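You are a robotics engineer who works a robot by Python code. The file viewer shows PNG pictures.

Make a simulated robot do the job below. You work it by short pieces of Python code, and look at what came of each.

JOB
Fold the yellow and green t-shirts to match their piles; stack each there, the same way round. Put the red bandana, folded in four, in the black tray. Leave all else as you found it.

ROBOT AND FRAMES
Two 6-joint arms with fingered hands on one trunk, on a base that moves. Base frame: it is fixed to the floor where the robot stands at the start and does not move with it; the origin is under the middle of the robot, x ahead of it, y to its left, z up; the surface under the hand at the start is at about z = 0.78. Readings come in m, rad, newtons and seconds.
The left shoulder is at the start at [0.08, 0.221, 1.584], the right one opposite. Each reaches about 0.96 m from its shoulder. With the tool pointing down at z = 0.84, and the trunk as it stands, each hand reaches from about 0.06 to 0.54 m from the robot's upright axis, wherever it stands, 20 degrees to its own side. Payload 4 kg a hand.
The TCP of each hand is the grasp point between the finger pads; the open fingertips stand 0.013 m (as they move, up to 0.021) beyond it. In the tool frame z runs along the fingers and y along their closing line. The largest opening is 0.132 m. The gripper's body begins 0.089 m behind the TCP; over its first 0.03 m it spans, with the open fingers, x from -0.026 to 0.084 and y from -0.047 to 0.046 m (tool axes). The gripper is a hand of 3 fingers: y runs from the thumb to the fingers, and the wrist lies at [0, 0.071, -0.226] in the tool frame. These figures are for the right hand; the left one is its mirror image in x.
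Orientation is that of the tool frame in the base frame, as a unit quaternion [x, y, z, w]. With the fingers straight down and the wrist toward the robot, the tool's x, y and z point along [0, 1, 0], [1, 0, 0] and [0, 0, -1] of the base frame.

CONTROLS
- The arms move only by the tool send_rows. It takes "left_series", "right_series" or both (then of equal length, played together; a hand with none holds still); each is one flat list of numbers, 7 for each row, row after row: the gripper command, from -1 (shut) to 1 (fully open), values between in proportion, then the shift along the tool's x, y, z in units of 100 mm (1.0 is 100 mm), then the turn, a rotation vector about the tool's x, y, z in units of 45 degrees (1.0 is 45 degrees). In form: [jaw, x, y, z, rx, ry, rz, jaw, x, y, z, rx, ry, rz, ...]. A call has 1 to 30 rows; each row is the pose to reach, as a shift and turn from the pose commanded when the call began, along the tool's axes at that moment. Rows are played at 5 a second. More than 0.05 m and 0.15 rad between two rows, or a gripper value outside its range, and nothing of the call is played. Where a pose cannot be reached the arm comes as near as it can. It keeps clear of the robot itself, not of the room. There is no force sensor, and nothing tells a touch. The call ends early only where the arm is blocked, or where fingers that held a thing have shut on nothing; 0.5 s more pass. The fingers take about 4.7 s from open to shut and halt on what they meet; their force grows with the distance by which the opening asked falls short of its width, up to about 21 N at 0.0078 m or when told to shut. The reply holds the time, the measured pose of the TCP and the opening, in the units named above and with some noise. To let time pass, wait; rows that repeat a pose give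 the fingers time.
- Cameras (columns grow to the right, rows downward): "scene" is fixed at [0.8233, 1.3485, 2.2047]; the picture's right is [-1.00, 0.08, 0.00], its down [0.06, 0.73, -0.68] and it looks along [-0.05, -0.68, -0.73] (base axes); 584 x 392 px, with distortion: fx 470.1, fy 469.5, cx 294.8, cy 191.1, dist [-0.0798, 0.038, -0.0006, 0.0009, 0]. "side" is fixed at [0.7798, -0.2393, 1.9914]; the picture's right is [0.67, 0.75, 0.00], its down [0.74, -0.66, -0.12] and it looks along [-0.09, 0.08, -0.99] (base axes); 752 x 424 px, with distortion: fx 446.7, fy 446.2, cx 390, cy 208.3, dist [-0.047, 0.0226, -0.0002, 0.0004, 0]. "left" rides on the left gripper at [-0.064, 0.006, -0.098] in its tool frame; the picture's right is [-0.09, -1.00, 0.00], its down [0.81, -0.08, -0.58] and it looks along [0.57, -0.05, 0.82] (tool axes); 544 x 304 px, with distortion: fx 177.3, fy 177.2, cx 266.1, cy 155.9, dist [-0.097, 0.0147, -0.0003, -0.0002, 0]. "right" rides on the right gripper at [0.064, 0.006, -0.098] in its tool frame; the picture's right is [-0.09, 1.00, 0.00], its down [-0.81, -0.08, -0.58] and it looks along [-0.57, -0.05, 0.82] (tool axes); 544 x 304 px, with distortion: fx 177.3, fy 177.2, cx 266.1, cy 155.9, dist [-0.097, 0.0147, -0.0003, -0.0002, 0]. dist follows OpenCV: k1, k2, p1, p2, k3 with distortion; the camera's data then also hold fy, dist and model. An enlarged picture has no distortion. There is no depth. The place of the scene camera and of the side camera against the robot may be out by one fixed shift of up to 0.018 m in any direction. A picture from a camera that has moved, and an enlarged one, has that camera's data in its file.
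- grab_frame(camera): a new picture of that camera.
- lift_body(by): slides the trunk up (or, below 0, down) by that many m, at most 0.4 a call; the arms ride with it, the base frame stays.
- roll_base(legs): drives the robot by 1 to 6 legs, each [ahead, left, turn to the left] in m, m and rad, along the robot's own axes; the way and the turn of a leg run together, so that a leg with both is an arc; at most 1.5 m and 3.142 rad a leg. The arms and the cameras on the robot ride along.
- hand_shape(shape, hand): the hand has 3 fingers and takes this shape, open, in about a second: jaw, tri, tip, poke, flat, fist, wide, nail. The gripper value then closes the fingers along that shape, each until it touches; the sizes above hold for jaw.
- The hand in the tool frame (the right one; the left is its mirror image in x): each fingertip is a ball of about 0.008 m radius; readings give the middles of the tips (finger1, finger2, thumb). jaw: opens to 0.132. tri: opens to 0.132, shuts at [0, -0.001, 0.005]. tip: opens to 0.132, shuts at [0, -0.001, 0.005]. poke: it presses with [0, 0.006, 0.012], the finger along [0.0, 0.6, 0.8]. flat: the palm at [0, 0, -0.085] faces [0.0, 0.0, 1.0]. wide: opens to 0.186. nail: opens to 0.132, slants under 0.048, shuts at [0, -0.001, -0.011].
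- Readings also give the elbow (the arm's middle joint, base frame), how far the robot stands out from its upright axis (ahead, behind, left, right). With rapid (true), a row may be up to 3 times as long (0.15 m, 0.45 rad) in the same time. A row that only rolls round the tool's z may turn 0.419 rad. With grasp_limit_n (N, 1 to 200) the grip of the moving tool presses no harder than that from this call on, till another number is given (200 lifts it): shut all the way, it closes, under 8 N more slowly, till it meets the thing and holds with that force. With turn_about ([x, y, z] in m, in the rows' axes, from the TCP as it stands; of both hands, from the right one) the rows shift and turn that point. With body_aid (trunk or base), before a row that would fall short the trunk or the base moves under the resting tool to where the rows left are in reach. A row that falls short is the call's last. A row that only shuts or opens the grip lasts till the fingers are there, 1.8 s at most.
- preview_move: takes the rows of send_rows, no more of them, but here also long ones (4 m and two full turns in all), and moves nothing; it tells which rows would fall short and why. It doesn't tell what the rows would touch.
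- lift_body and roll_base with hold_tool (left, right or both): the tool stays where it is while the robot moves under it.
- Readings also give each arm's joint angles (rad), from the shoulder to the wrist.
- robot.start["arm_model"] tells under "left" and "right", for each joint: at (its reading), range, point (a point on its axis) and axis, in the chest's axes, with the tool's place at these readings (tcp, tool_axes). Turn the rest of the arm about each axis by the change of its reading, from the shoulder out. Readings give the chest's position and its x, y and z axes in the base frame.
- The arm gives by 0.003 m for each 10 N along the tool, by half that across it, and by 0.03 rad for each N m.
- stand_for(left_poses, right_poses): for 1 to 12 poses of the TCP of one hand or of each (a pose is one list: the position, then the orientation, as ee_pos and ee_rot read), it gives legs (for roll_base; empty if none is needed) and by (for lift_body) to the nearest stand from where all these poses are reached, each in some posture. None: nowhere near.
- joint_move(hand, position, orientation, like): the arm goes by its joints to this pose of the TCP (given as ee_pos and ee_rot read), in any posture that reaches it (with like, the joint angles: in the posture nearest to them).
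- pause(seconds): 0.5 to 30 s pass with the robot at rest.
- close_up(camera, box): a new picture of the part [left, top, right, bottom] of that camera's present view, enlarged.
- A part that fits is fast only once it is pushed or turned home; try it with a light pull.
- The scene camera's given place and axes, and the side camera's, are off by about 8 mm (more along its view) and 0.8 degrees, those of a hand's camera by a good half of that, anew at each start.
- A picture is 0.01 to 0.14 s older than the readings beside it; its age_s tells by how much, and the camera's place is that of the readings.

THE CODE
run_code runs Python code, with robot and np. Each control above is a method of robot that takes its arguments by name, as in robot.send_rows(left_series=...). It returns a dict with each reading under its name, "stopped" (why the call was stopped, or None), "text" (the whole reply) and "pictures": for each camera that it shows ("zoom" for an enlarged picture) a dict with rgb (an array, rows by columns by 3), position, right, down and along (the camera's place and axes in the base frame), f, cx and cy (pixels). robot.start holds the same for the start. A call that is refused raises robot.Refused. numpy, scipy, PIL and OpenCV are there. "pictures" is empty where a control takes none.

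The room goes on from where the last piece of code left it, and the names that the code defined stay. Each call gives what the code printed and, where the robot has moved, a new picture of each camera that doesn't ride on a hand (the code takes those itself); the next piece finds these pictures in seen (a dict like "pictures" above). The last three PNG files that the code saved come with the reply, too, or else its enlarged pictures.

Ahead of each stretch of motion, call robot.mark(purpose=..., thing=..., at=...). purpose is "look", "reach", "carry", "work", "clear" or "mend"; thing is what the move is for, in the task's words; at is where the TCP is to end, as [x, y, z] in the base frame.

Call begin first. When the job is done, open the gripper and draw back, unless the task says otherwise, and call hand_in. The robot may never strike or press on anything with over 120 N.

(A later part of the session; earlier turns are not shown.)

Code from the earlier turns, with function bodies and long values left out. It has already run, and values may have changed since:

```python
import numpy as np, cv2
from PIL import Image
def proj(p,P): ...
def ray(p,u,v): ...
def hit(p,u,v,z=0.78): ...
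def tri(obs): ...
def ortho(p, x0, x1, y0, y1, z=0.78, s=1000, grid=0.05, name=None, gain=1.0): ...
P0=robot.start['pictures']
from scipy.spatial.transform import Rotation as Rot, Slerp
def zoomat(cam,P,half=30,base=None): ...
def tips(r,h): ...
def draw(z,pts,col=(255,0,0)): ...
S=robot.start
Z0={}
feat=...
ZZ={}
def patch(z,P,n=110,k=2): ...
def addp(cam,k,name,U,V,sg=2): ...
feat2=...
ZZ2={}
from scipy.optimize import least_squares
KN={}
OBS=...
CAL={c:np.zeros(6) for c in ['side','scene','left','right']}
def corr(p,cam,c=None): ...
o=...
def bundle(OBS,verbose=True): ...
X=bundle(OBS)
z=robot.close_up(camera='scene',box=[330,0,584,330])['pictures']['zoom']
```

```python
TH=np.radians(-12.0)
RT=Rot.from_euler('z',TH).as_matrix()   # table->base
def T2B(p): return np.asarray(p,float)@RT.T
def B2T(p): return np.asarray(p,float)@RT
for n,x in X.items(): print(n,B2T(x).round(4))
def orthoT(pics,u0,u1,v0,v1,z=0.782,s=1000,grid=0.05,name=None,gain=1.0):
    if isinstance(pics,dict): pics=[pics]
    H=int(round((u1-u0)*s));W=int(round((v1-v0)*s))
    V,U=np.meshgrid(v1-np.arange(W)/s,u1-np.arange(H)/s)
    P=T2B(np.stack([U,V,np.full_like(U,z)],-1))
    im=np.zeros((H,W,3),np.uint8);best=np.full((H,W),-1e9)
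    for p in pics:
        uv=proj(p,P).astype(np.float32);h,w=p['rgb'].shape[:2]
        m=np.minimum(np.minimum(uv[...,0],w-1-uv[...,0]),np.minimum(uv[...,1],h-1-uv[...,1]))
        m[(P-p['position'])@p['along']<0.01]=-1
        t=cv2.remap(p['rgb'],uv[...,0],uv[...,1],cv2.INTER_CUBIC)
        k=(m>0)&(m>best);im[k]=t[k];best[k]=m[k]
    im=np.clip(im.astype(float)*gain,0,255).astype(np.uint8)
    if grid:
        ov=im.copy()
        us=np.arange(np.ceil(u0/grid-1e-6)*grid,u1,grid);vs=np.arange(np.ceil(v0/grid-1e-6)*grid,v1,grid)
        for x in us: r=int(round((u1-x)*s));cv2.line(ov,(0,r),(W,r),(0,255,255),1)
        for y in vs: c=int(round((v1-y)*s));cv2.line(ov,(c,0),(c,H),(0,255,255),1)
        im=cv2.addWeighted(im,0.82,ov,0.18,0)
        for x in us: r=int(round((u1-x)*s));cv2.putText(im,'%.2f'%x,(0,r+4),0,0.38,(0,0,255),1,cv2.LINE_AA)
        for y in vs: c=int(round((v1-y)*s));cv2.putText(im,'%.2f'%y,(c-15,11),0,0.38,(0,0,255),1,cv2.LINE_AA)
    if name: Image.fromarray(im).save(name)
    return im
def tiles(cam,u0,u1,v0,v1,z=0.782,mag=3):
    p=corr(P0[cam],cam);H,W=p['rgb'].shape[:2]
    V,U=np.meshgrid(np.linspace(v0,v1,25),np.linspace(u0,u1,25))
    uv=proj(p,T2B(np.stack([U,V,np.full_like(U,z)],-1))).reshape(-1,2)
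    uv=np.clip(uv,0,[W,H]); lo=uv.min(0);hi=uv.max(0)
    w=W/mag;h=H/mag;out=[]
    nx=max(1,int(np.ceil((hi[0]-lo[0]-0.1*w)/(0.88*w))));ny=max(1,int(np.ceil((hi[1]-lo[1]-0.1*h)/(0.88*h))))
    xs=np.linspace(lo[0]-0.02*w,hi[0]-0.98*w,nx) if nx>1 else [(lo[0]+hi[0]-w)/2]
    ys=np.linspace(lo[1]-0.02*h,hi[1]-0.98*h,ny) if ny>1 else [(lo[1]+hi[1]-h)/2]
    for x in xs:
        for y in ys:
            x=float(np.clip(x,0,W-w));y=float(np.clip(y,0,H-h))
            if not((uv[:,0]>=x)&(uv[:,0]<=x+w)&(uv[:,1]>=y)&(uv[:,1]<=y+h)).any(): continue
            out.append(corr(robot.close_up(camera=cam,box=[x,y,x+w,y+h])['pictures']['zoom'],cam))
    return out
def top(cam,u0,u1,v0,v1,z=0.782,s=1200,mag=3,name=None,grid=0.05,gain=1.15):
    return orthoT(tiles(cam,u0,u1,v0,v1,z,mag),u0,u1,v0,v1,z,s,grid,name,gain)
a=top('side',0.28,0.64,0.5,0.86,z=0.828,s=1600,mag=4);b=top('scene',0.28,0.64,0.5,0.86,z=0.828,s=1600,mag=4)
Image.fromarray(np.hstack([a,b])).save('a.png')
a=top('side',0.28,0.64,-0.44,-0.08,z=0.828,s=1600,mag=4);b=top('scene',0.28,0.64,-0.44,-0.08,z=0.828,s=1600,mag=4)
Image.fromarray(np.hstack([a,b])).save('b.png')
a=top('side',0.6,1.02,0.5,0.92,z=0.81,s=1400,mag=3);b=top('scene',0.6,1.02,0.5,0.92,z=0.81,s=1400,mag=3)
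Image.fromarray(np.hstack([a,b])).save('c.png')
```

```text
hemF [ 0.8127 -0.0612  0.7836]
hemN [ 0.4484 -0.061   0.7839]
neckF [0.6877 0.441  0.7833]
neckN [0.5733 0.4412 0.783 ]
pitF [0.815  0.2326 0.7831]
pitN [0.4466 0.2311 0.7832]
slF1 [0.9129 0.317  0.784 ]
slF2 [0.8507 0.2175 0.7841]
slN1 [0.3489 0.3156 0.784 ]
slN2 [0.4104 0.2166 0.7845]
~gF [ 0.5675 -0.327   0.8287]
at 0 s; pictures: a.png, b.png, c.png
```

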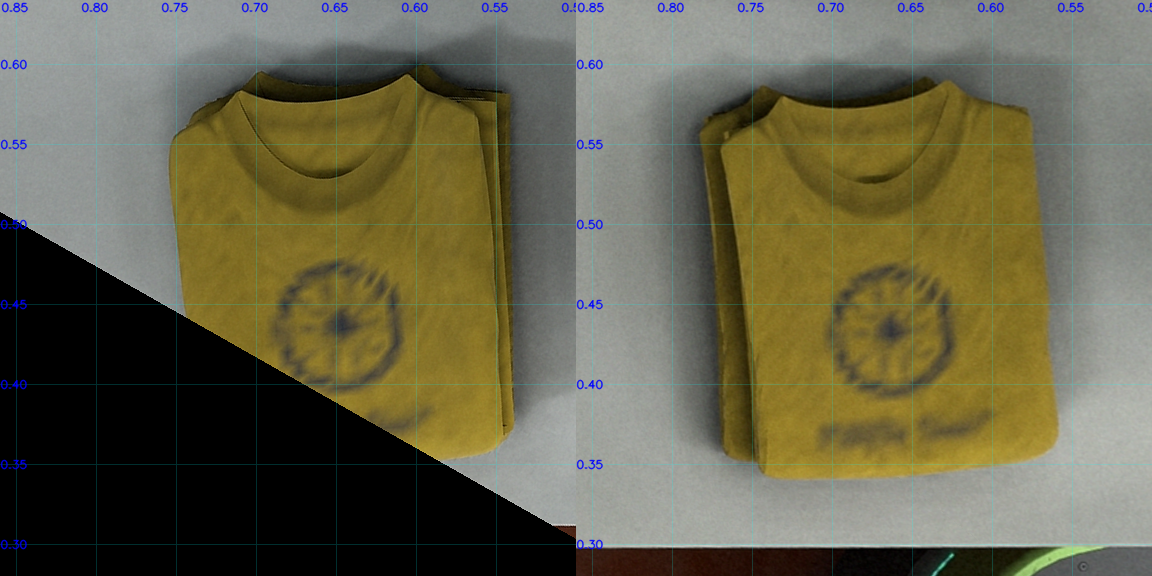

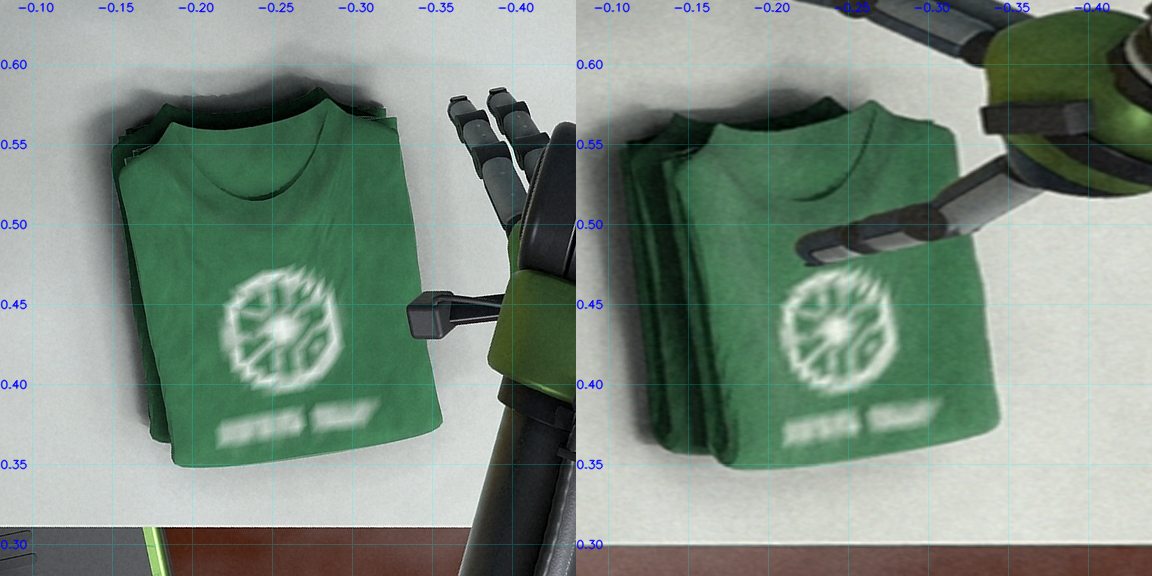

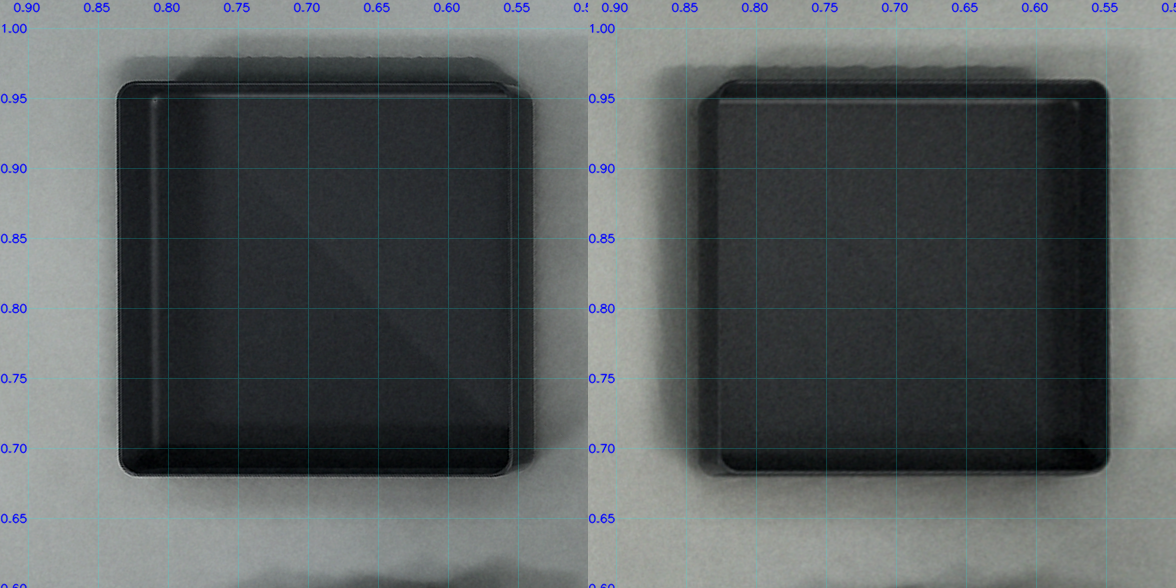

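```python
AM=S['arm_model']
IDX=[0,1,3,4,5,6]
def rotm(a,t):
    a=a/np.linalg.norm(a);K=np.array([[0,-a[2],a[1]],[a[2],0,-a[0]],[-a[1],a[0],0]])
    return np.eye(3)+np.sin(t)*K+(1-np.cos(t))*K@K
ARM={}
for h in['left','right']:
    m=AM[h];U,_,Vt=np.linalg.svd(np.array(m['tool_axes']).T)
    ARM[h]=dict(q0=np.array(m['at'])[IDX],rng=np.array(m['range'])[IDX],pt=np.array(m['point'])[IDX],ax=np.array(m['axis'])[IDX],tcp=np.array(m['tcp']),R=U@Vt)
def fk(h,q):
    A=ARM[h];R=np.eye(3);t=np.zeros(3);pts=[];axs=[]
    for i in range(6):
        pts.append(R@A['pt'][i]+t);axs.append(R@A['ax'][i])
        Ri=rotm(A['ax'][i],q[i]-A['q0'][i]);ti=A['pt'][i]-Ri@A['pt'][i]
        t=R@ti+t;R=R@Ri
    return R@A['tcp']+t,R@A['R'],np.array(pts),np.array(axs)
def ik(h,p,R,q,it=60):
    # chest frame
    A=ARM[h];q=np.array(q,float)
    for k in range(it):
        p1,R1,pts,axs=fk(h,q)
        e=np.r_[p-p1,0.3*Rot.from_matrix(R@R1.T).as_rotvec()]
        if np.linalg.norm(e)<2e-4: break
        J=np.vstack([np.cross(axs,p1-pts).T,0.3*axs.T])
        dq=J.T@np.linalg.solve(J@J.T+1e-4*np.eye(6),e)
        dq*=min(1,0.4/np.abs(dq).max())
        q=np.clip(q+dq,A['rng'][:,0],A['rng'][:,1])
    return q,np.linalg.norm(e)
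def Rtool(yaw,tilt=0,tdir=0):
    # table-frame. yaw (deg): direction of tool y (thumb->fingers) from +u ; tilt: fingers lean toward direction tdir (deg from +u)
    R0=np.array([[0,1,0],[1,0,0],[0,0,-1.]]).T
    R=Rot.from_euler('z',yaw,degrees=True).as_matrix()@R0
    d=np.array([np.cos(np.radians(tdir)),np.sin(np.radians(tdir)),0])
    return rotm(np.cross([0,0,-1.],d),np.radians(tilt))@R
def margin(h,q):
    r=ARM[h]['rng'];return np.minimum(q-r[:,0],r[:,1]-q)
def solve(h,p,R,chest,q=None):
    # chest=(u,v,z) with heading along +u
    pc=np.array(p)-np.array(chest)
    if q is not None: return ik(h,pc,R,q)
    best=None
    for q3,q5 in[(0,0),(1,1.5),(-1,-1.5),(1,-1.5),(-1,1.5),(0,2.8),(0,-2.8)]:
        q0=np.array([0,0.6,1.0,q3,-1.5,q5]);qq,e=ik(h,pc,R,q0,40)
        if e<1e-3 and qq[4]<0:
            if best is None or abs(qq[3])<abs(best[0][3]): best=(qq,e)
    return best if best else (qq,1.0)
for zc in[1.5,1.35,1.2]:
    print('chest z',zc)
    for yaw in[0,45,90,135,180,-135,-90,-45]:
        s=''
        for x in np.arange(0.15,0.86,0.05):
            q,e=solve('left',[x,0.2,0.79],Rtool(yaw),[0,0,zc])
            s+=(' %4.1f'%margin('left',q).min() if e<1e-3 else '    .')
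        print('%5d'%yaw,s)
```

```text
chest z 1.5
    0   0.1  0.0    .    .    .    .  0.0  0.1    .    .    .    .    .    .    .
   45   0.2  0.2  0.1  0.1  0.1  0.1  0.2  0.2  0.4    .    .    .    .    .    .
   90   0.4  0.5  0.5  0.5  0.5  0.5  0.5  0.6  0.6  0.4    .    .    .    .    .
  135   0.3  0.4  0.5  0.7  0.8  0.9  1.0  1.0  1.0  0.9  0.4    .    .    .    .
  180   0.3  0.4  0.3  0.1  0.0  0.0    .    .    .    .    .    .    .    .    .
 -135   0.4  0.5  0.6  0.7  0.8  0.9  1.0  1.0  1.0  0.8  0.4    .    .    .    .
  -90   0.2  0.3  0.3  0.4  0.4  0.4  0.5  0.5  0.6  0.3    .    .    .    .    .
  -45   0.1  0.1  0.1  0.0  0.1  0.1  0.1  0.2  0.4    .    .    .    .    .    .
chest z 1.35
    0     .    .    .    .    .    .    .    .    .    .    .    .    .    .    .
   45     .    .    .    .    .    .    .    .    .    .  0.1    .    .    .    .
   90   0.1  0.2  0.2  0.2  0.2  0.2  0.2  0.2  0.2  0.3  0.4  0.5    .    .    .
  135   0.2  0.2  0.2  0.3  0.4  0.5  0.6  0.7  0.7  0.7  0.8  0.8  0.5    .    .
  180   0.1  0.2  0.1  0.0    .    .    .    .    .    .    .    .    .    .    .
 -135   0.2  0.2  0.3  0.3  0.4  0.5  0.6  0.6  0.6  0.7  0.8  0.9  0.5    .    .
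  -90     .    .  0.0  0.0  0.1  0.1  0.1  0.1  0.2  0.3  0.3  0.4    .    .    .
  -45     .    .    .    .    .    .    .    .    .    .  0.1    .    .    .    .
chest z 1.2
    0     .    .    .    .    .    .    .    .    .    .    .    .    .    .    .
   45     .    .    .    .    .    .    .    .    .    .    .    .    .    .    .
   90     .    .    .    .    .    .    .    .    .  0.0  0.1  0.2  0.3    .    .
  135     .    .    .    .  0.0  0.2  0.3  0.3  0.3  0.4  0.4  0.5  0.6  0.7    .
  180     .    .    .    .    .    .    .    .    .    .    .    .    .    .    .
 -135     .    .    .    .  0.1  0.2  0.2  0.2  0.3  0.3  0.4  0.5  0.6  0.6    .
  -90     .    .    .    .    .    .    .    .    .    .  0.0  0.1  0.3    .    .
  -45     .    .    .    .    .    .    .    .    .    .    .    .    .    .    .
at 0 s; pictures: none, as the robot has not moved
```

```python
ZT=0.780
LAST=dict(S)
CMD={}
def meas(h,r=None):
    r=r or LAST
    return B2T(r[h+'_ee_pos']),RT.T@Rot.from_quat(r[h+'_ee_rot']).as_matrix()
def sync(hs=('left','right')):
    for h in hs:
        p,R=meas(h);CMD[h]=[p,R,CMD[h][2] if h in CMD else 0.132]
sync()
def chestT(r=None):
    r=r or LAST
    return B2T(r['chest position']),RT.T@np.array(r['chest axes']).T
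def status(r=None):
    r=r or LAST
    print('t=%.1f'%r['clock'],'stopped:',r['stopped'],'chest',chestT(r)[0].round(3),'hd %.1f'%(np.degrees(r['robot x, y, heading'][2]-TH)))
    for h in['left','right']:
        p,R=meas(h,r);c=CMD[h]
        print(' ',h,p.round(4),'err',((p-c[0])*1000).round(1),'rot %.3f'%np.linalg.norm(Rot.from_matrix(R@c[1].T).as_rotvec()),'w',r[h+'_grip_width'],'tips',np.round(r[h+'_fingertips'],4).tolist(),'q',np.round(np.array(r[h+'_joint angles'])[IDX],2).tolist())
def upd(r):
    for k,v in r.items():
        if k!='pictures': LAST[k]=v
def rowsof(h,poses):
    p0,R0,_=CMD[h];out=[]
    for p,R,w in poses:
        out+=[float(np.clip(w/0.066-1,-1,1))]+list(R0.T@(np.asarray(p)-p0)/0.1)+list(Rot.from_matrix(R0.T@R).as_rotvec()/(np.pi/4))
    return [float(x) for x in out]
def preview(L=None,R=None):
    kw={}
    n=len(L or R);ix=np.unique(np.round(np.linspace(0,n-1,min(n,30))).astype(int))
    if L: kw['left_series']=rowsof('left',[L[i] for i in ix])
    if R: kw['right_series']=rowsof('right',[R[i] for i in ix])
    r=robot.preview_move(**kw);return r['text']
def play(L=None,R=None,quiet=False,**opt):
    n=len(L or R);k=int(np.ceil(n/30));cuts=np.round(np.linspace(0,n,k+1)).astype(int)
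    for a,b in zip(cuts[:-1],cuts[1:]):
        kw=dict(opt)
        if L: kw['left_series']=rowsof('left',L[a:b])
        if R: kw['right_series']=rowsof('right',R[a:b])
        r=robot.send_rows(**kw);upd(r)
        for h,Q in(('left',L),('right',R)):
            if Q: CMD[h]=[np.array(Q[b-1][0],float),Q[b-1][1],Q[b-1][2]]
        if r['stopped']:
            print('STOPPED',r['text']);status();sync([h for h,Q in(('left',L),('right',R)) if Q]);return False
    if not quiet: status()
    return True
from scipy.interpolate import PchipInterpolator,CubicSpline
def ease(t,a=0.25):
    # trapezoid speed profile
    t=np.asarray(t,float);v=1/(1-a)
    return np.where(t<a,v*t*t/(2*a),np.where(t>1-a,1-v*(1-t)**2/(2*a),v*(t-a/2)))
def curve(keys,ts=None):
    P=np.array([k[0] for k in keys],float);Rs=Rot.from_matrix([k[1] for k in keys]);W=[k[2] for k in keys]
    if ts is None:
        d=np.linalg.norm(np.diff(P,axis=0),axis=1)+0.15*(Rs[:-1].inv()*Rs[1:]).magnitude()+1e-4
        ts=np.r_[0,np.cumsum(d)]
    ts=np.array(ts,float);ts=ts/ts[-1]
    f=PchipInterpolator(ts,P);sl=Slerp(ts,Rs)
    return lambda t:(f(np.clip(t,0,1)),sl(float(np.clip(t,0,1))).as_matrix(),float(np.interp(t,ts,W)))
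def sample(fs,step=0.035,rstep=0.135,nmin=2,a=0.2):
    n=nmin
    while True:
        t=ease(np.arange(n+1)/n,a);out=[[f(x) for x in t] if f else None for f in fs];ok=True
        for Q in out:
            if Q is None: continue
            for A,B in zip(Q[:-1],Q[1:]):
                if np.linalg.norm(A[0]-B[0])>step or Rot.from_matrix(A[1].T@B[1]).magnitude()>rstep: ok=False;break
        if ok: return [Q[1:] if Q else None for Q in out]
        n+=1
def path(L=None,R=None,ts=None,**kw):
    fs=[curve([tuple(CMD[h])]+list(K),ts) if K else None for h,K in(('left',L),('right',R))]
    return sample(fs,**kw)
def segd(a,b,c,d):
    t=np.linspace(0,1,12)[:,None];A=a+(b-a)*t;B=c+(d-c)*t
    return np.linalg.norm(A[:,None]-B[None],axis=2).min()
def caps(h,q,cp,cR):
    p,R,pts,_=fk(h,q);W=lambda x:cp+cR@x
    sx=1 if h=='right' else -1
    return [(W(pts[1]),W(pts[2]),0.06),(W(pts[2]),W(pts[4]),0.055),(W(pts[4]),W(p+R@[0,0,-0.135]),0.055),(W(p+R@[0,0,-0.1]),W(p),0.03),(W(p+R@[0,0,-0.13]),W(p+R@[sx*0.07,0.006,-0.105]),0.018)]
def check(L=None,R=None,cp=None,cR=None,q0=None,verbose=True):
    if cp is None: cp,cR=chestT()
    if cR is None: cR=np.eye(3)
    q={h:(np.array(LAST[h+'_joint angles'])[IDX] if q0 is None else q0[h]) for h in['left','right']}
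    n=len(L or R);worst={h:[0,9,None,0] for h in q};dmin=9;zmin=9;umax=0
    for i in range(n):
        for h,Q in(('left',L),('right',R)):
            if not Q: continue
            qq,e=ik(h,cR.T@(Q[i][0]-cp),cR.T@Q[i][1],q[h]);m=margin(h,qq)
            w=worst[h];w[0]=max(w[0],e);w[3]=max(w[3],np.abs(qq-q[h]).max() if i else 0)
            if m.min()<w[1]: w[1]=m.min();w[2]=(i,int(m.argmin()))
            q[h]=qq
        A=caps('left',q['left'],cp,cR);B=caps('right',q['right'],cp,cR)
        dmin=min(dmin,min(segd(a[0],a[1],b[0],b[1])-a[2]-b[2] for a in A for b in B))
        zmin=min(zmin,min(min(c[0][2],c[1][2])-c[2] for c in A[:3]+B[:3]));umax=max(umax,max(max(c[0][0],c[1][0])+c[2] for c in A+B))
    if verbose: print('n',n,{h:'err %.4f marg %.2f@%s dq %.2f'%tuple(w) for h,w in worst.items()},'arms %.3f zmin %.3f umax %.3f'%(dmin,zmin,umax))
    return worst,dmin,q
for ur in[0.22,0.26]:
  for zc in[1.36,1.42,1.48]:
    s='ur %.2f zc %.2f'%(ur,zc)
    for h,p,yaw,tl in[('left',[0.89,0.305,0.795],90,0),('left',[0.89,0.305,0.795],110,0),('left',[0.73,0.305,0.93],90,20),('left',[0.57,0.305,0.81],90,35),('left',[0.37,0.305,0.795],90,0),('left',[0.53,0.305,0.93],90,0),('left',[0.7,0.305,0.81],90,-20),('right',[0.8,-0.03,0.795],-90,0),('right',[0.46,-0.03,0.795],-90,0)]:
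        q,e=solve(h,p,Rtool(yaw,tl,0),[ur,0.135,zc]);s+=(' %5.2f'%margin(h,q).min() if e<1e-3 else '     .')
    print(s)
```

```text
ur 0.22 zc 1.36  0.47  0.65  0.23  0.36  0.22     .  0.04  0.33  0.30
ur 0.22 zc 1.42  0.40  0.70  0.37  0.54  0.33  0.08  0.17  0.47  0.43
ur 0.22 zc 1.48     .     .  0.50  0.59  0.40  0.22  0.32  0.63  0.55
ur 0.26 zc 1.36  0.39  0.58  0.22  0.32  0.17     .  0.01  0.29  0.26
ur 0.26 zc 1.42  0.55  0.73  0.36  0.43  0.23  0.10  0.14  0.43  0.45
ur 0.26 zc 1.48  0.27  0.64  0.50  0.50  0.31  0.24  0.28  0.58  0.52
at 0 s; pictures: none, as the robot has not moved
```

```python
def handpic(h,box=None):
    r=robot.grab_frame(camera=h) if box is None else robot.close_up(camera=h,box=box)
    p=r['pictures'][h if box is None else 'zoom'];p['toolR']=Rot.from_quat(LAST[h+'_ee_rot']).as_matrix()
    return corr(p,h)
z=robot.close_up(camera='scene',box=[360,100,584,392])['pictures']['zoom']
pc=corr(z,'scene');im=z['rgb'].copy()
for P in [[0.29,0.2,0.25],[0.29,-0.2,0.25],[-0.29,0.2,0.25],[-0.29,-0.2,0.25],[0,0,0.25],[-0.08,0,0.25],[-0.08,0,0.78],[0,0,0.78]]:
    q=proj(pc,np.array(P));cv2.drawMarker(im,(int(q[0]),int(q[1])),(255,255,0),0,8,1)
Image.fromarray(im).resize((1168,784)).save('a.png')
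z=robot.close_up(camera='side',box=[0,0,420,240])['pictures']['zoom']
pc=corr(z,'side');im=z['rgb'].copy()
for P in [[0.29,0.2,0.25],[0.29,-0.2,0.25],[-0.29,0.2,0.25],[-0.29,-0.2,0.25],[0,0,0.25],[-0.08,0,0.25],[-0.08,0,0.78],[0,0,0.78]]:
    q=proj(pc,np.array(P));cv2.drawMarker(im,(int(q[0]),int(q[1])),(255,255,0),0,8,1)
Image.fromarray(im).resize((1128,632)).save('b.png')
```

```text
at 0 s; pictures: a.png, b.png
```

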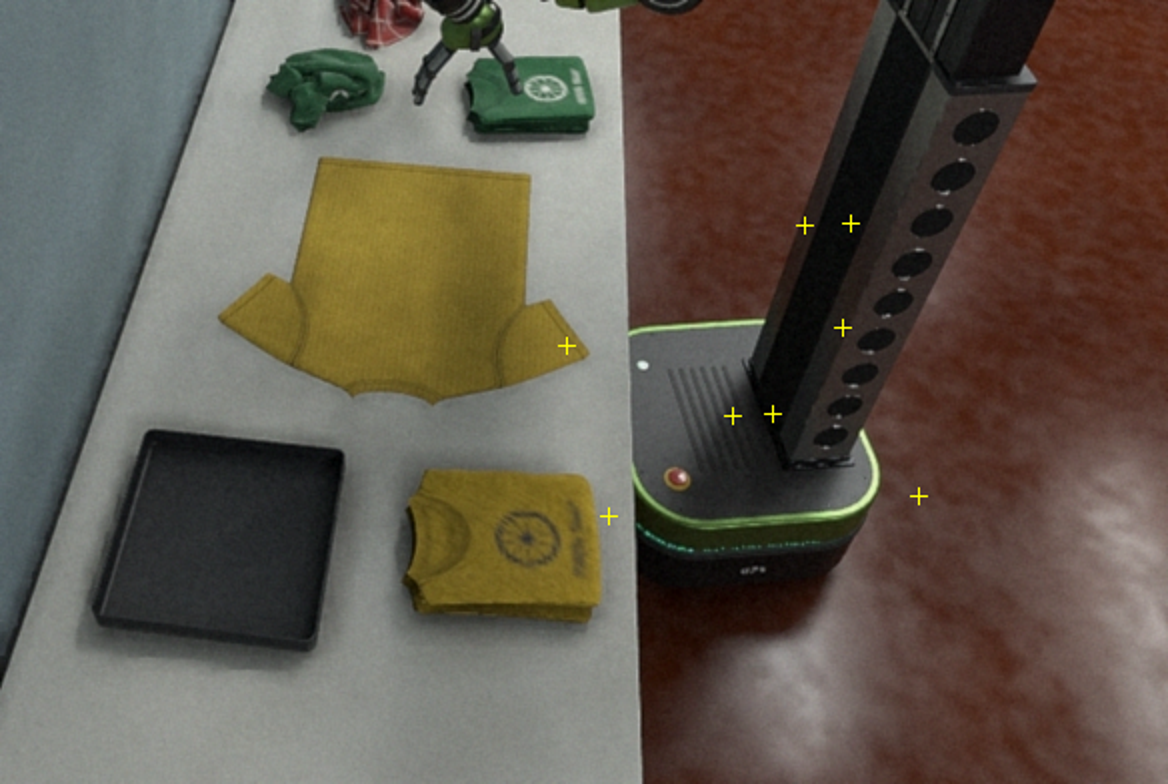

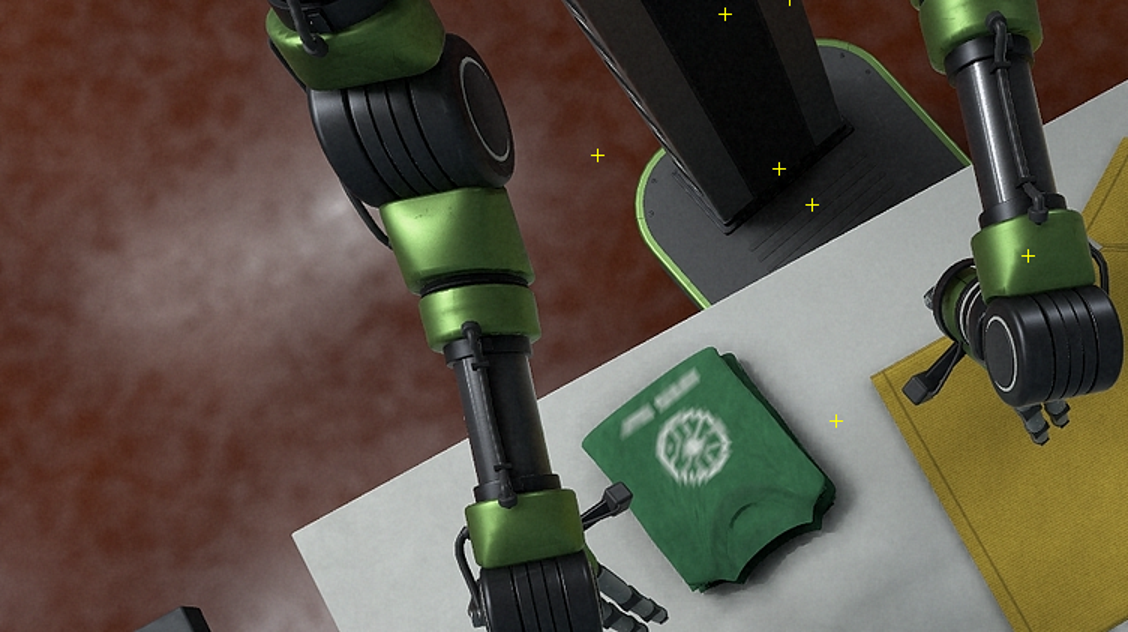

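```python
def basepose():
    x,y,h=LAST['robot x, y, heading'];p=B2T([x,y,0]);return p[0],p[1],h-TH
def goto(u,v,hd=0,**kw):
    u0,v0,h0=basepose();th=np.radians(hd)-h0
    d=np.array([[np.cos(h0),np.sin(h0)],[-np.sin(h0),np.cos(h0)]])@[u-u0,v-v0]
    if abs(th)>1e-4:
        V=np.array([[np.sin(th),-(1-np.cos(th))],[1-np.cos(th),np.sin(th)]])/th;d=np.linalg.solve(V,d)
    r=robot.roll_base(legs=[[float(d[0]),float(d[1]),float(th)]],**kw);upd(r);sync()
    print('base',np.round(basepose(),4));status()
    if r['stopped']: print(r['text'])
def lift(by,**kw):
    r=robot.lift_body(by=float(by),**kw);upd(r);sync();status()
    if r['stopped']: print(r['text'])
def mark(purpose,thing,at): robot.mark(purpose=purpose,thing=thing,at=[float(x) for x in T2B(at)])
mark('reach','yellow t-shirt',[0.80,0.05,1.03])
goto(0.24,0.135,0)
print(LAST['text'])
```

```text
base [0.2419 0.1298 0.0004]
t=2.7 stopped: None chest [0.247 0.128 1.584] hd 0.0
  left [0.8046 0.0493 1.0312] err [0. 0. 0.] rot 0.000 w 0.1319 tips [[-0.0123, 0.0741, 0.005], [0.012, 0.0745, 0.0052], [0.0006, -0.0752, 0.0036]] q [-0.5, 0.8, 0.6, 0.35, -2.02, 0.56]
  right [ 0.6796 -0.3392  0.9246] err [0. 0. 0.] rot 0.000 w 0.1319 tips [[0.012, 0.0739, 0.0049], [-0.0125, 0.0744, 0.0049], [0.0002, -0.075, 0.004]] q [0.53, 0.34, 1.08, -0.37, -2.02, -0.59]
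clock: 2.7
left_ee_pos: [0.7973, -0.1191, 1.0312]
left_ee_rot: [0.776, 0.631, 0.0, -0.003]
left_grip_width: 0.1319
left_shape: jaw
left_fingertips: [[-0.0123, 0.0741, 0.005], [0.012, 0.0745, 0.0052], [0.0006, -0.0752, 0.0036]]
left_joint angles: [-0.503, 0.805, 0.0, 0.604, 0.351, -2.019, 0.559]
left_elbow: [0.611, 0.084, 1.352]
right_ee_pos: [0.5942, -0.4731, 0.9246]
right_ee_rot: [0.776, 0.631, -0.001, -0.003]
right_grip_width: 0.1319
right_shape: jaw
right_fingertips: [[0.012, 0.0739, 0.0049], [-0.0125, 0.0744, 0.0049], [0.0002, -0.075, 0.004]]
right_joint angles: [0.532, 0.337, 0.0, 1.08, -0.368, -2.016, -0.586]
right_elbow: [0.414, -0.263, 1.243]
trunk travel left (down, up): [-0.837, 0.003]
robot x, y, heading: [0.2636, 0.0767, -0.209]
stands out: [0.7, 0.29, 0.32, 0.53]
chest position: [0.2685, 0.0739, 1.5839]
chest axes: [[0.979, -0.2037, -0.0042], [0.2037, 0.979, 0.0011], [0.0039, -0.002, 1.0]]
at 3 s; pictures: scene, side
```

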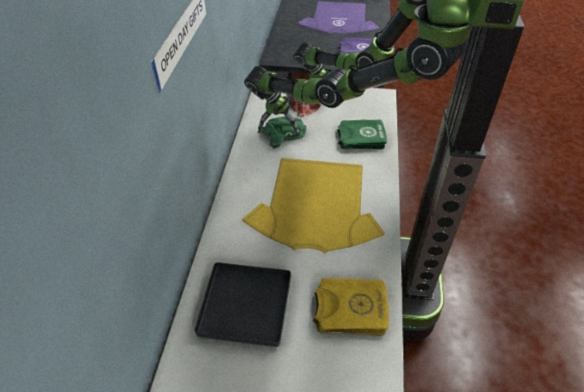

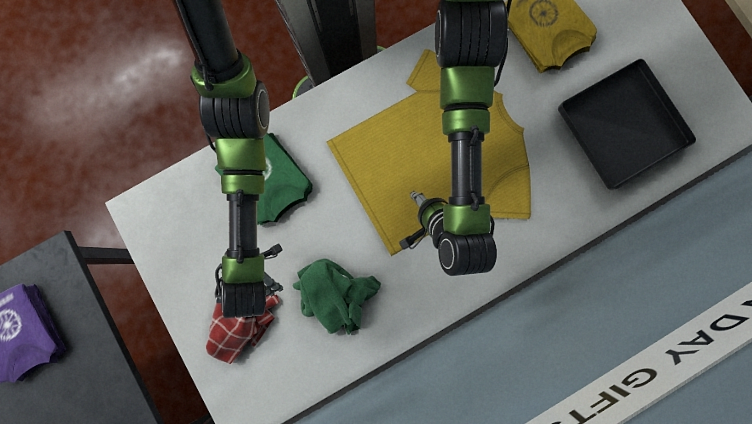

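```python
GL=np.array([0.882,0.305]);GR=np.array([0.795,-0.022])
L,R=path(L=[([*GL,1.0],Rtool(90),0.046)],R=[([0.75,-0.17,0.985],Rtool(-48),0.085),([*GR,1.0],Rtool(-90),0.046)],nmin=15)
check(L,R);print(preview(L,R))
```

```text
n 15 {'left': 'err 0.0002 marg 0.01@(1, 4) dq 0.09', 'right': 'err 0.0955 marg 0.00@(0, 4) dq 0.22'} arms 0.228 zmin 1.006 umax 0.970
right hand would fall short: row 1, 2, 3, 4, 5, 6, 7, 8, 9, 10, 11, 12, 13, 14, 15 (row 1: joint 5 at its end (1 is at the shoulder); short by 0.005 m and 0.017 rad; another posture of the arm reaches the last pose; with body_aid the robot looks for a place from which the rows are in reach)
left fingertips at the last pose, as now bent (base frame): [[0.95, 0.187, 0.997], [0.927, 0.192, 0.997], [0.908, 0.043, 0.998]]
right fingertips at the last pose, as now bent (base frame): [[0.767, -0.261, 0.997], [0.744, -0.256, 0.997], [0.787, -0.112, 0.997]]
at 3 s; pictures: scene, side
```

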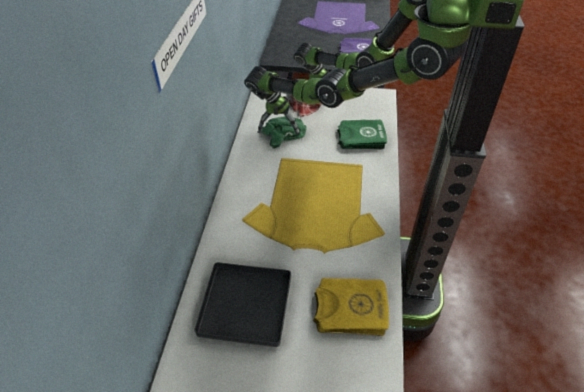

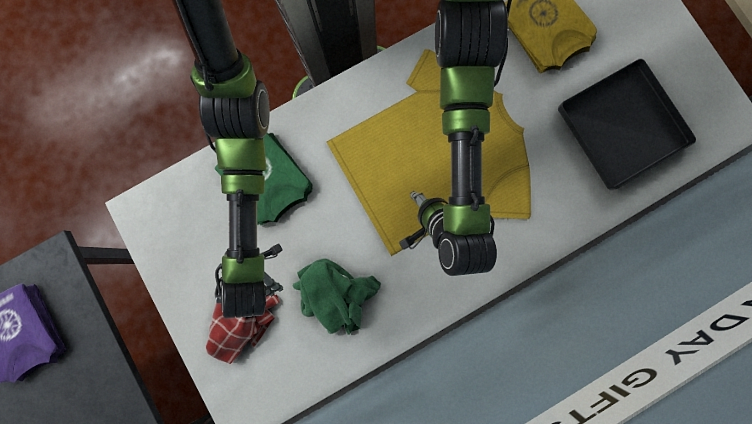

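```python
def qnow(h): return np.array(LAST[h+'_joint angles'])[IDX]
def fkT(h,q,cp=None,cR=None):
    if cp is None: cp,cR=chestT()
    p,R,_,_=fk(h,q);return cp+cR@p,cR@R
def ikT(h,p,R,q=None):
    cp,cR=chestT();pc=cR.T@(np.asarray(p)-cp);Rc=cR.T@R
    if q is None: return solve(h,pc,Rc,[0,0,0])
    return ik(h,pc,Rc,q,200)
def jcurve(h,key,up=0.0,q1=None):
    p0,R0,w0=CMD[h];q0=qnow(h);p1,R1,w1=key;p1=np.asarray(p1,float)
    if q1 is None: q1,e=ikT(h,p1,R1);assert e<1e-3,'no ik'
    pa,Ra=fkT(h,q0);dR=Rot.from_matrix(R0@Ra.T).as_rotvec()
    def f(t):
        t=float(np.clip(t,0,1));p,R=fkT(h,q0+(q1-q0)*t)
        if t>=1: return p1,R1,w1
        return p+(p0-pa)*(1-t)+[0,0,up*np.sin(np.pi*t)],Rot.from_rotvec(dR*(1-t)).as_matrix()@R,w0+(w1-w0)*t
    return f
L,R=sample([jcurve('left',([*GL,1.0],Rtool(90),0.046)),jcurve('right',([*GR,1.0],Rtool(-90),0.046))],nmin=15)
check(L,R);t=preview(L,R);print(t);print(np.array([r[0] for r in R]).round(3)[::3])
if 'short' not in t:
    mark('reach','yellow t-shirt far sleeve and hem corner',[*GL,0.85])
    play(L,R) and lift(-0.15)
    a=handpic('left');b=handpic('right')
    Image.fromarray(np.vstack([a['rgb'],b['rgb']])).resize((1088,1216),Image.LANCZOS).save('c.png')
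```

```text
n 17 {'left': 'err 0.0002 marg 0.02@(0, 4) dq 0.07', 'right': 'err 0.0001 marg 0.00@(0, 4) dq 0.16'} arms 0.228 zmin 1.005 umax 0.970
every row is in reach
left fingertips at the last pose, as now bent (base frame): [[0.95, 0.187, 0.997], [0.927, 0.192, 0.997], [0.908, 0.043, 0.998]]
right fingertips at the last pose, as now bent (base frame): [[0.767, -0.261, 0.997], [0.744, -0.256, 0.997], [0.787, -0.112, 0.997]]
[[ 0.683 -0.338  0.925]
 [ 0.735 -0.312  0.929]
 [ 0.787 -0.261  0.943]
 [ 0.812 -0.191  0.96 ]
 [ 0.812 -0.102  0.979]
 [ 0.796 -0.027  0.998]]
t=7.5 stopped: None chest [0.245 0.13  1.584] hd 0.0
  left [0.8789 0.3061 1.002 ] err [-3.1  1.1  2. ] rot 0.002 w 0.0449 tips [[-0.0118, 0.0311, 0.006], [0.0117, 0.0313, 0.0061], [0.0, -0.0315, 0.0038]] q [0.04, 0.5, 1.05, 0.7, -1.58, 1.52]
  right [ 0.7928 -0.0219  1.0014] err [-2.2  0.1  1.4] rot 0.004 w 0.0457 tips [[0.0117, 0.0311, 0.005], [-0.0122, 0.0313, 0.0055], [0.0003, -0.0323, 0.0033]] q [0.01, 0.23, 1.45, 0.7, -1.66, 1.64]
t=10.0 stopped: None chest [0.245 0.13  1.434] hd 0.0
  left [0.8786 0.3063 0.8522] err [0. 0. 0.] rot 0.000 w 0.0449 tips [[-0.0118, 0.0311, 0.006], [0.0117, 0.0313, 0.0061], [0.0, -0.0315, 0.0038]] q [0.04, 0.51, 1.04, 0.7, -1.58, 1.52]
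  right [ 0.7924 -0.0218  0.8519] err [0. 0. 0.] rot 0.000 w 0.0457 tips [[0.0117, 0.0311, 0.005], [-0.0122, 0.0313, 0.0055], [0.0003, -0.0323, 0.0033]] q [0.01, 0.23, 1.45, 0.7, -1.66, 1.64]
at 10 s; pictures: scene, side, c.png
```

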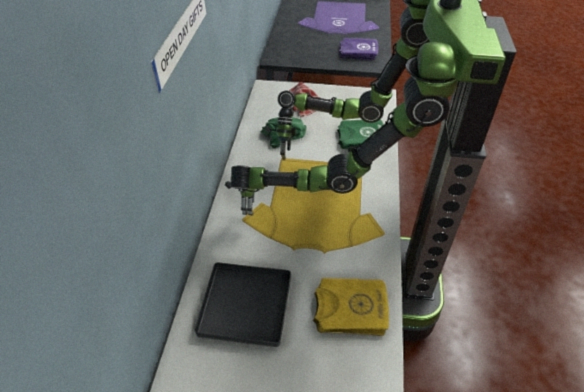

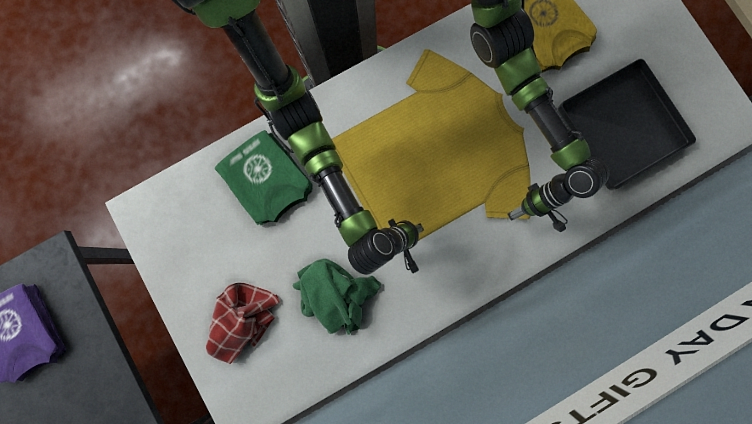

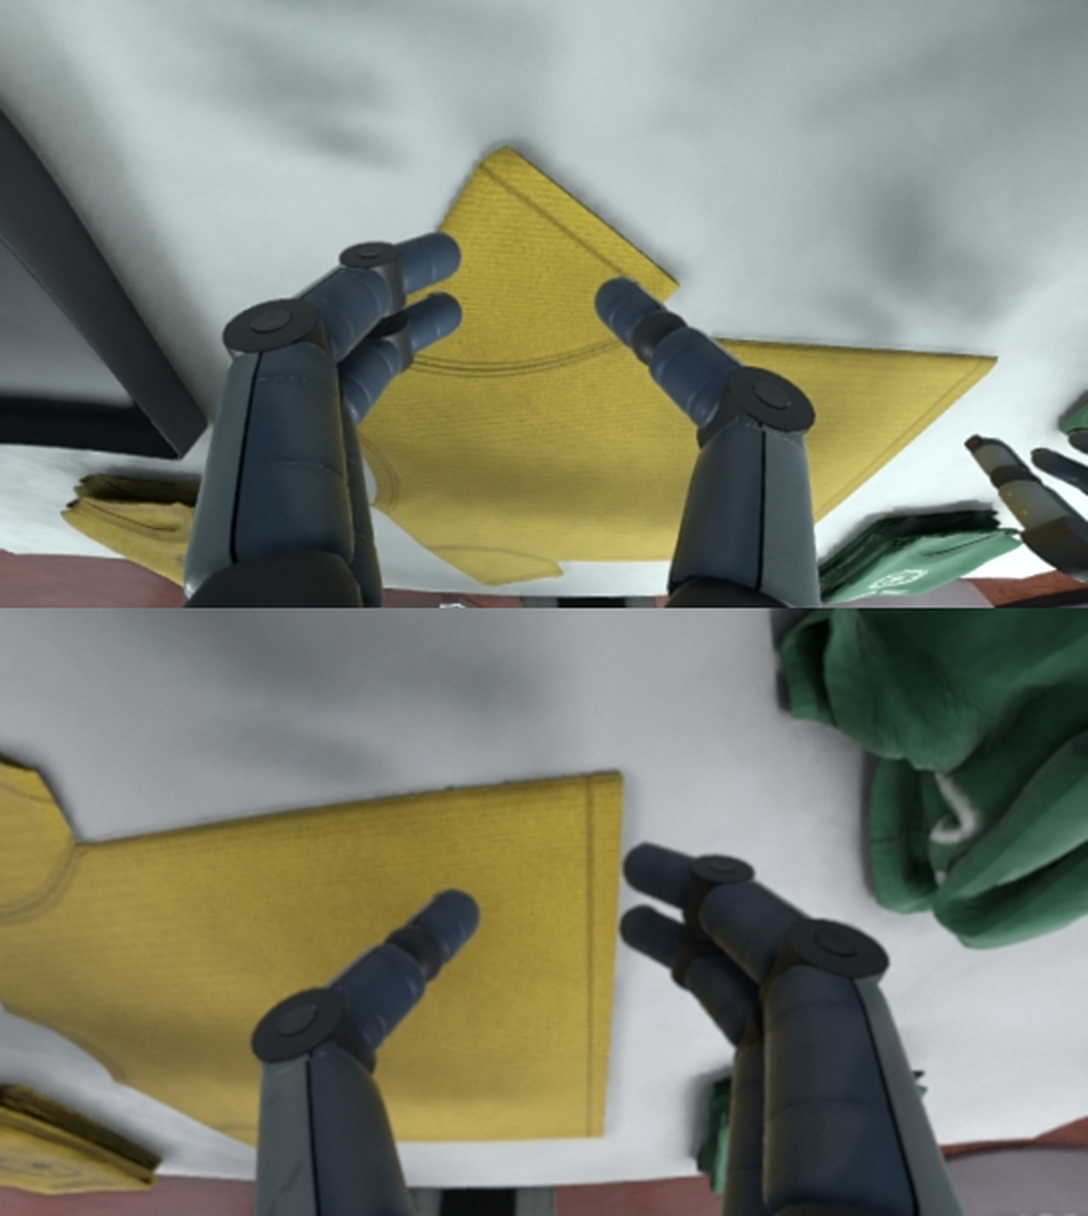

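```python
def handtiles(h,mag=2.2):
    out=[];W,H=544,304;w=W/mag;hh=H/mag
    for x in np.linspace(0,W-w,3):
        for y in np.linspace(0,H-hh,3): out.append(handpic(h,[float(x),float(y),float(x+w),float(y+hh)]))
    return out
TL=handtiles('left');TR=handtiles('right')
def markT(im,pts,u1,v1,s,col=(255,0,0)):
    for p in pts: cv2.drawMarker(im,(int(round((v1-p[1])*s)),int(round((u1-p[0])*s))),col,0,8,1)
    return im
XT={n:B2T(x) for n,x in X.items()}
a=markT(orthoT(TL,0.68,0.98,-0.1,0.5,z=0.7837,s=1800),XT.values(),0.98,0.5,1800)
b=markT(orthoT(TR,0.68,0.98,-0.1,0.5,z=0.7837,s=1800),XT.values(),0.98,0.5,1800)
Image.fromarray(np.vstack([a,b])).save('a.png')
ims=[]
for cam in['scene','side']:
    row=[]
    for h in['left','right']:
        z=corr(zoomat(cam,LAST[h+'_ee_pos'],half=55,base={cam:corr(P0[cam],cam)}),cam);Z0[cam,h,1]=z
        row.append(cv2.resize(draw(z,tips(LAST,h)),(584,392)) if cam=='scene' else draw(z,tips(LAST,h))[14:406,84:668])
    ims.append(np.hstack(row))
Image.fromarray(np.vstack(ims)).save('b.png')
```

```text
at 10 s; pictures: a.png, b.png
```

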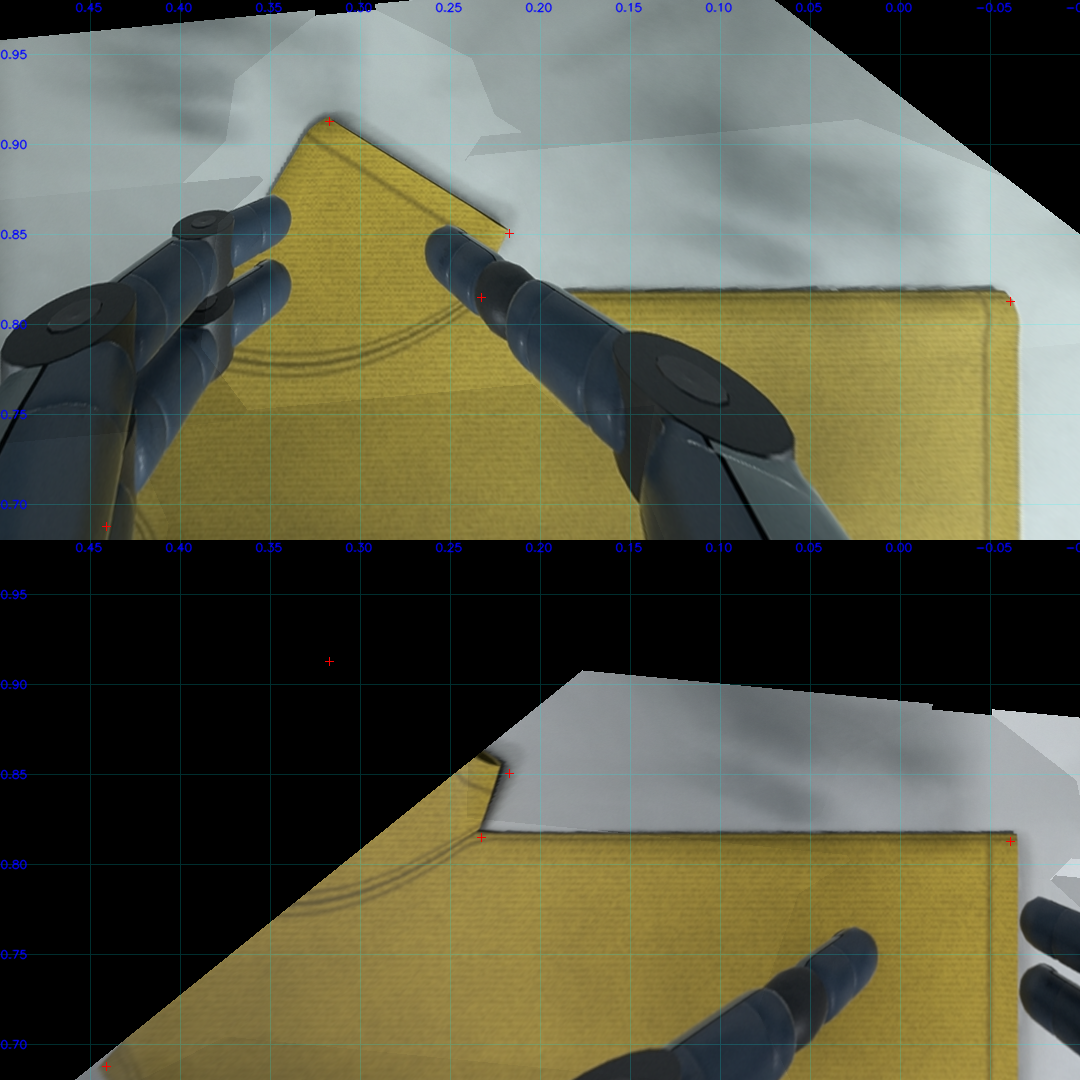

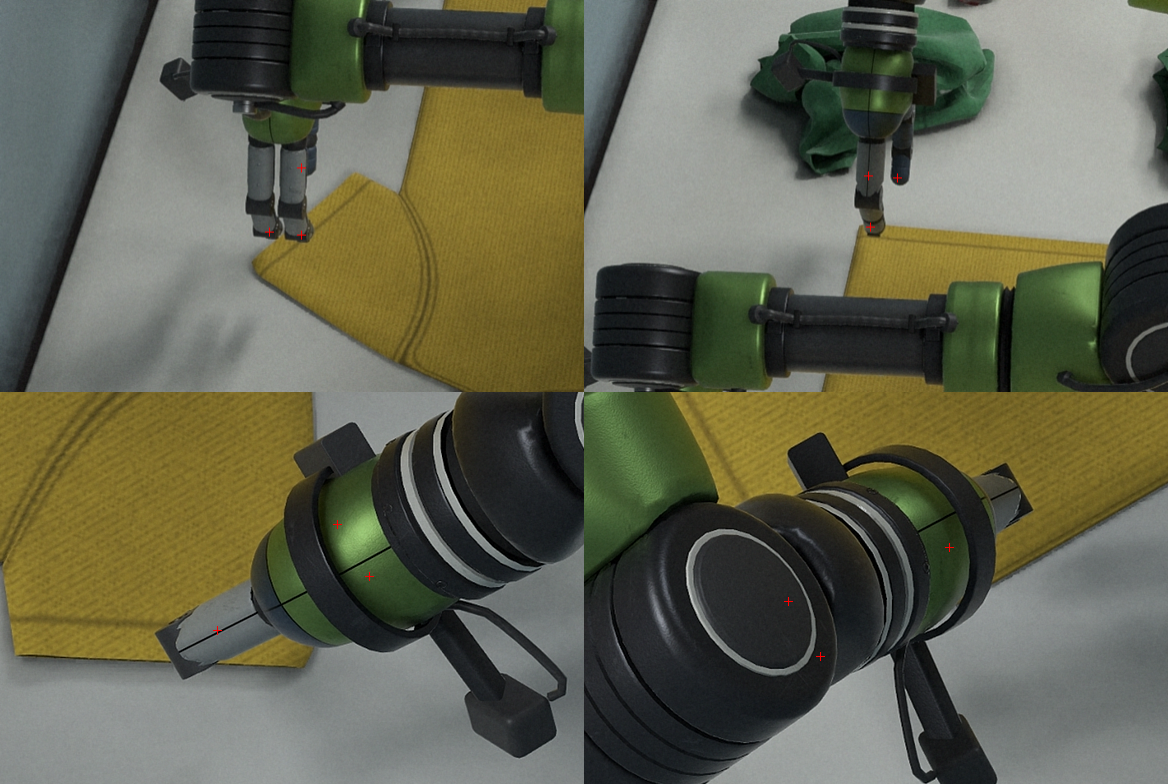

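```python
CMD['left'][2]=CMD['right'][2]=0.046
GL=np.array([0.882,0.305]);GR=np.array([0.798,-0.025])
mark('reach','yellow t-shirt far sleeve and hem corner',[*GL,0.793])
L,R=path(L=[([*GL,0.794],Rtool(90),0.046)],R=[([*GR,0.794],Rtool(-90),0.046)],step=0.013,a=0.4)
play(L,R)
def hands(name='c.png',box=None):
    a=handpic('left',box);b=handpic('right',box)
    Image.fromarray(np.vstack([a['rgb'],b['rgb']])).resize((870,972),Image.LANCZOS).save(name);return a,b
_=hands(box=[150,70,400,230])
```

```text
t=12.2 stopped: None chest [0.243 0.13  1.434] hd 0.0
  left [0.882  0.3048 0.7958] err [-0.  -0.2  1.8] rot 0.005 w 0.0451 tips [[-0.0118, 0.0311, 0.006], [0.012, 0.0307, 0.0048], [0.0, -0.0315, 0.0038]] q [0.04, 0.58, 0.75, 0.71, -1.41, 1.38]
  right [ 0.7981 -0.0245  0.796 ] err [0.1 0.5 2. ] rot 0.003 w 0.0462 tips [[0.0117, 0.0311, 0.005], [-0.0122, 0.0313, 0.0055], [0.0003, -0.0323, 0.0033]] q [0.01, 0.27, 1.24, 0.7, -1.52, 1.52]
at 12 s; pictures: scene, side, c.png
```

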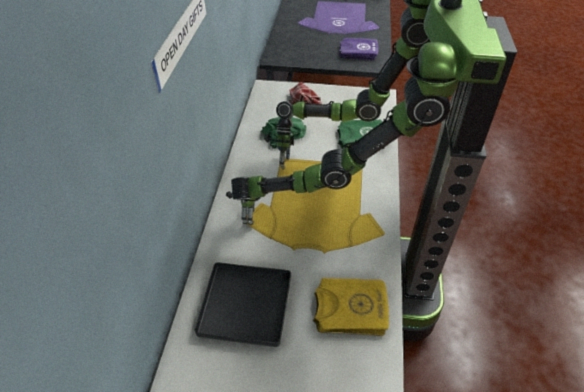

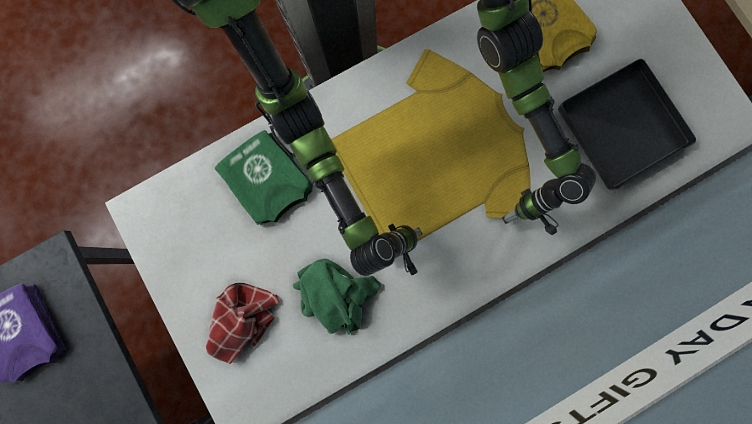

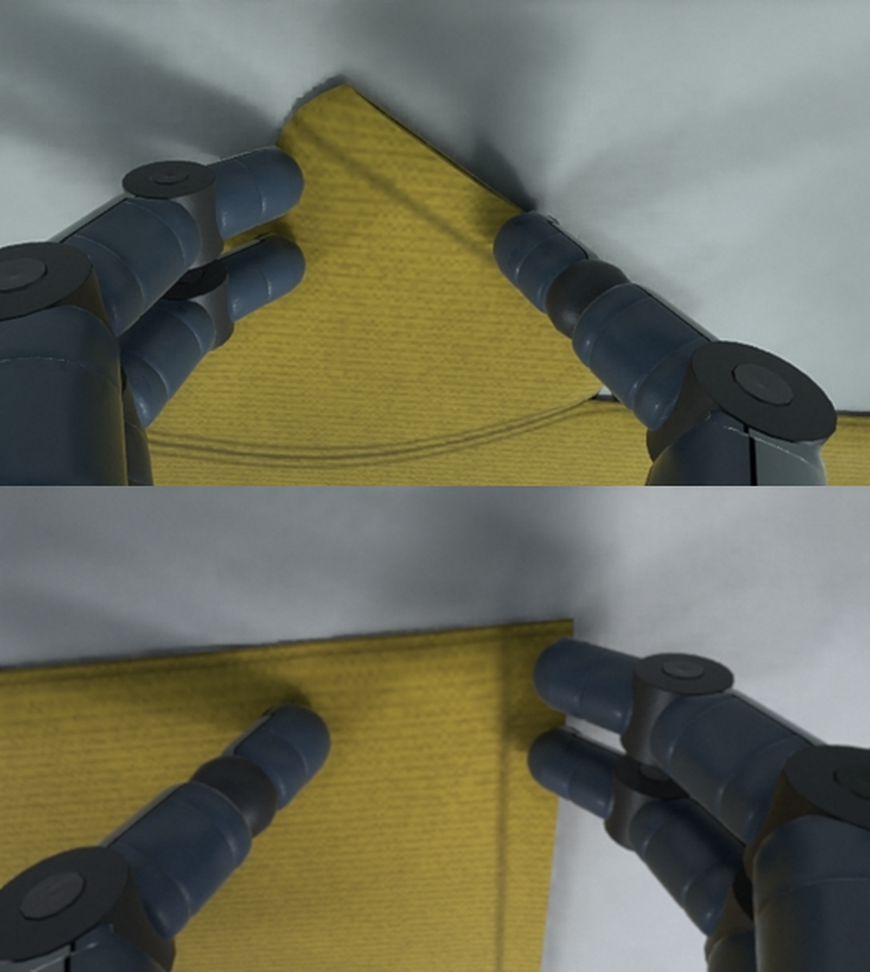

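```python
def pinchrows(h,z,keep=0,n=9,hold=2):
    # keep=+1: fingers stay put, -1: thumb stays put, 0: both move
    p0,R0,w0=CMD[h];out=[]
    for i in range(1,n+1):
        w=w0*(1-i/n);p=p0+keep*R0[:,1]*min(w0-w,w0-0.004)/2;p[2]=z;out.append((p,R0,w))
    return out+[out[-1]]*hold
mark('work','pinch yellow t-shirt',[*GL,0.792])
play(pinchrows('left',0.792,0),pinchrows('right',0.792,-1))
_=hands(box=[150,70,400,230])
```

```text
t=14.6 stopped: None chest [0.244 0.13  1.434] hd 0.0
  left [0.8823 0.3049 0.7933] err [ 0.3 -0.1  1.3] rot 0.002 w 0.0109 tips [[-0.0119, 0.0095, 0.0034], [0.0117, 0.0098, 0.0032], [0.0002, -0.0071, 0.0]] q [0.04, 0.58, 0.74, 0.71, -1.4, 1.37]
  right [ 0.7991 -0.0037  0.7936] err [1.1 0.3 1.6] rot 0.007 w 0.0112 tips [[0.0114, 0.0076, 0.0028], [-0.0119, 0.0083, 0.0028], [0.0001, -0.0073, 0.0003]] q [-0.03, 0.27, 1.23, 0.7, -1.49, 1.54]
at 15 s; pictures: scene, side, c.png
```

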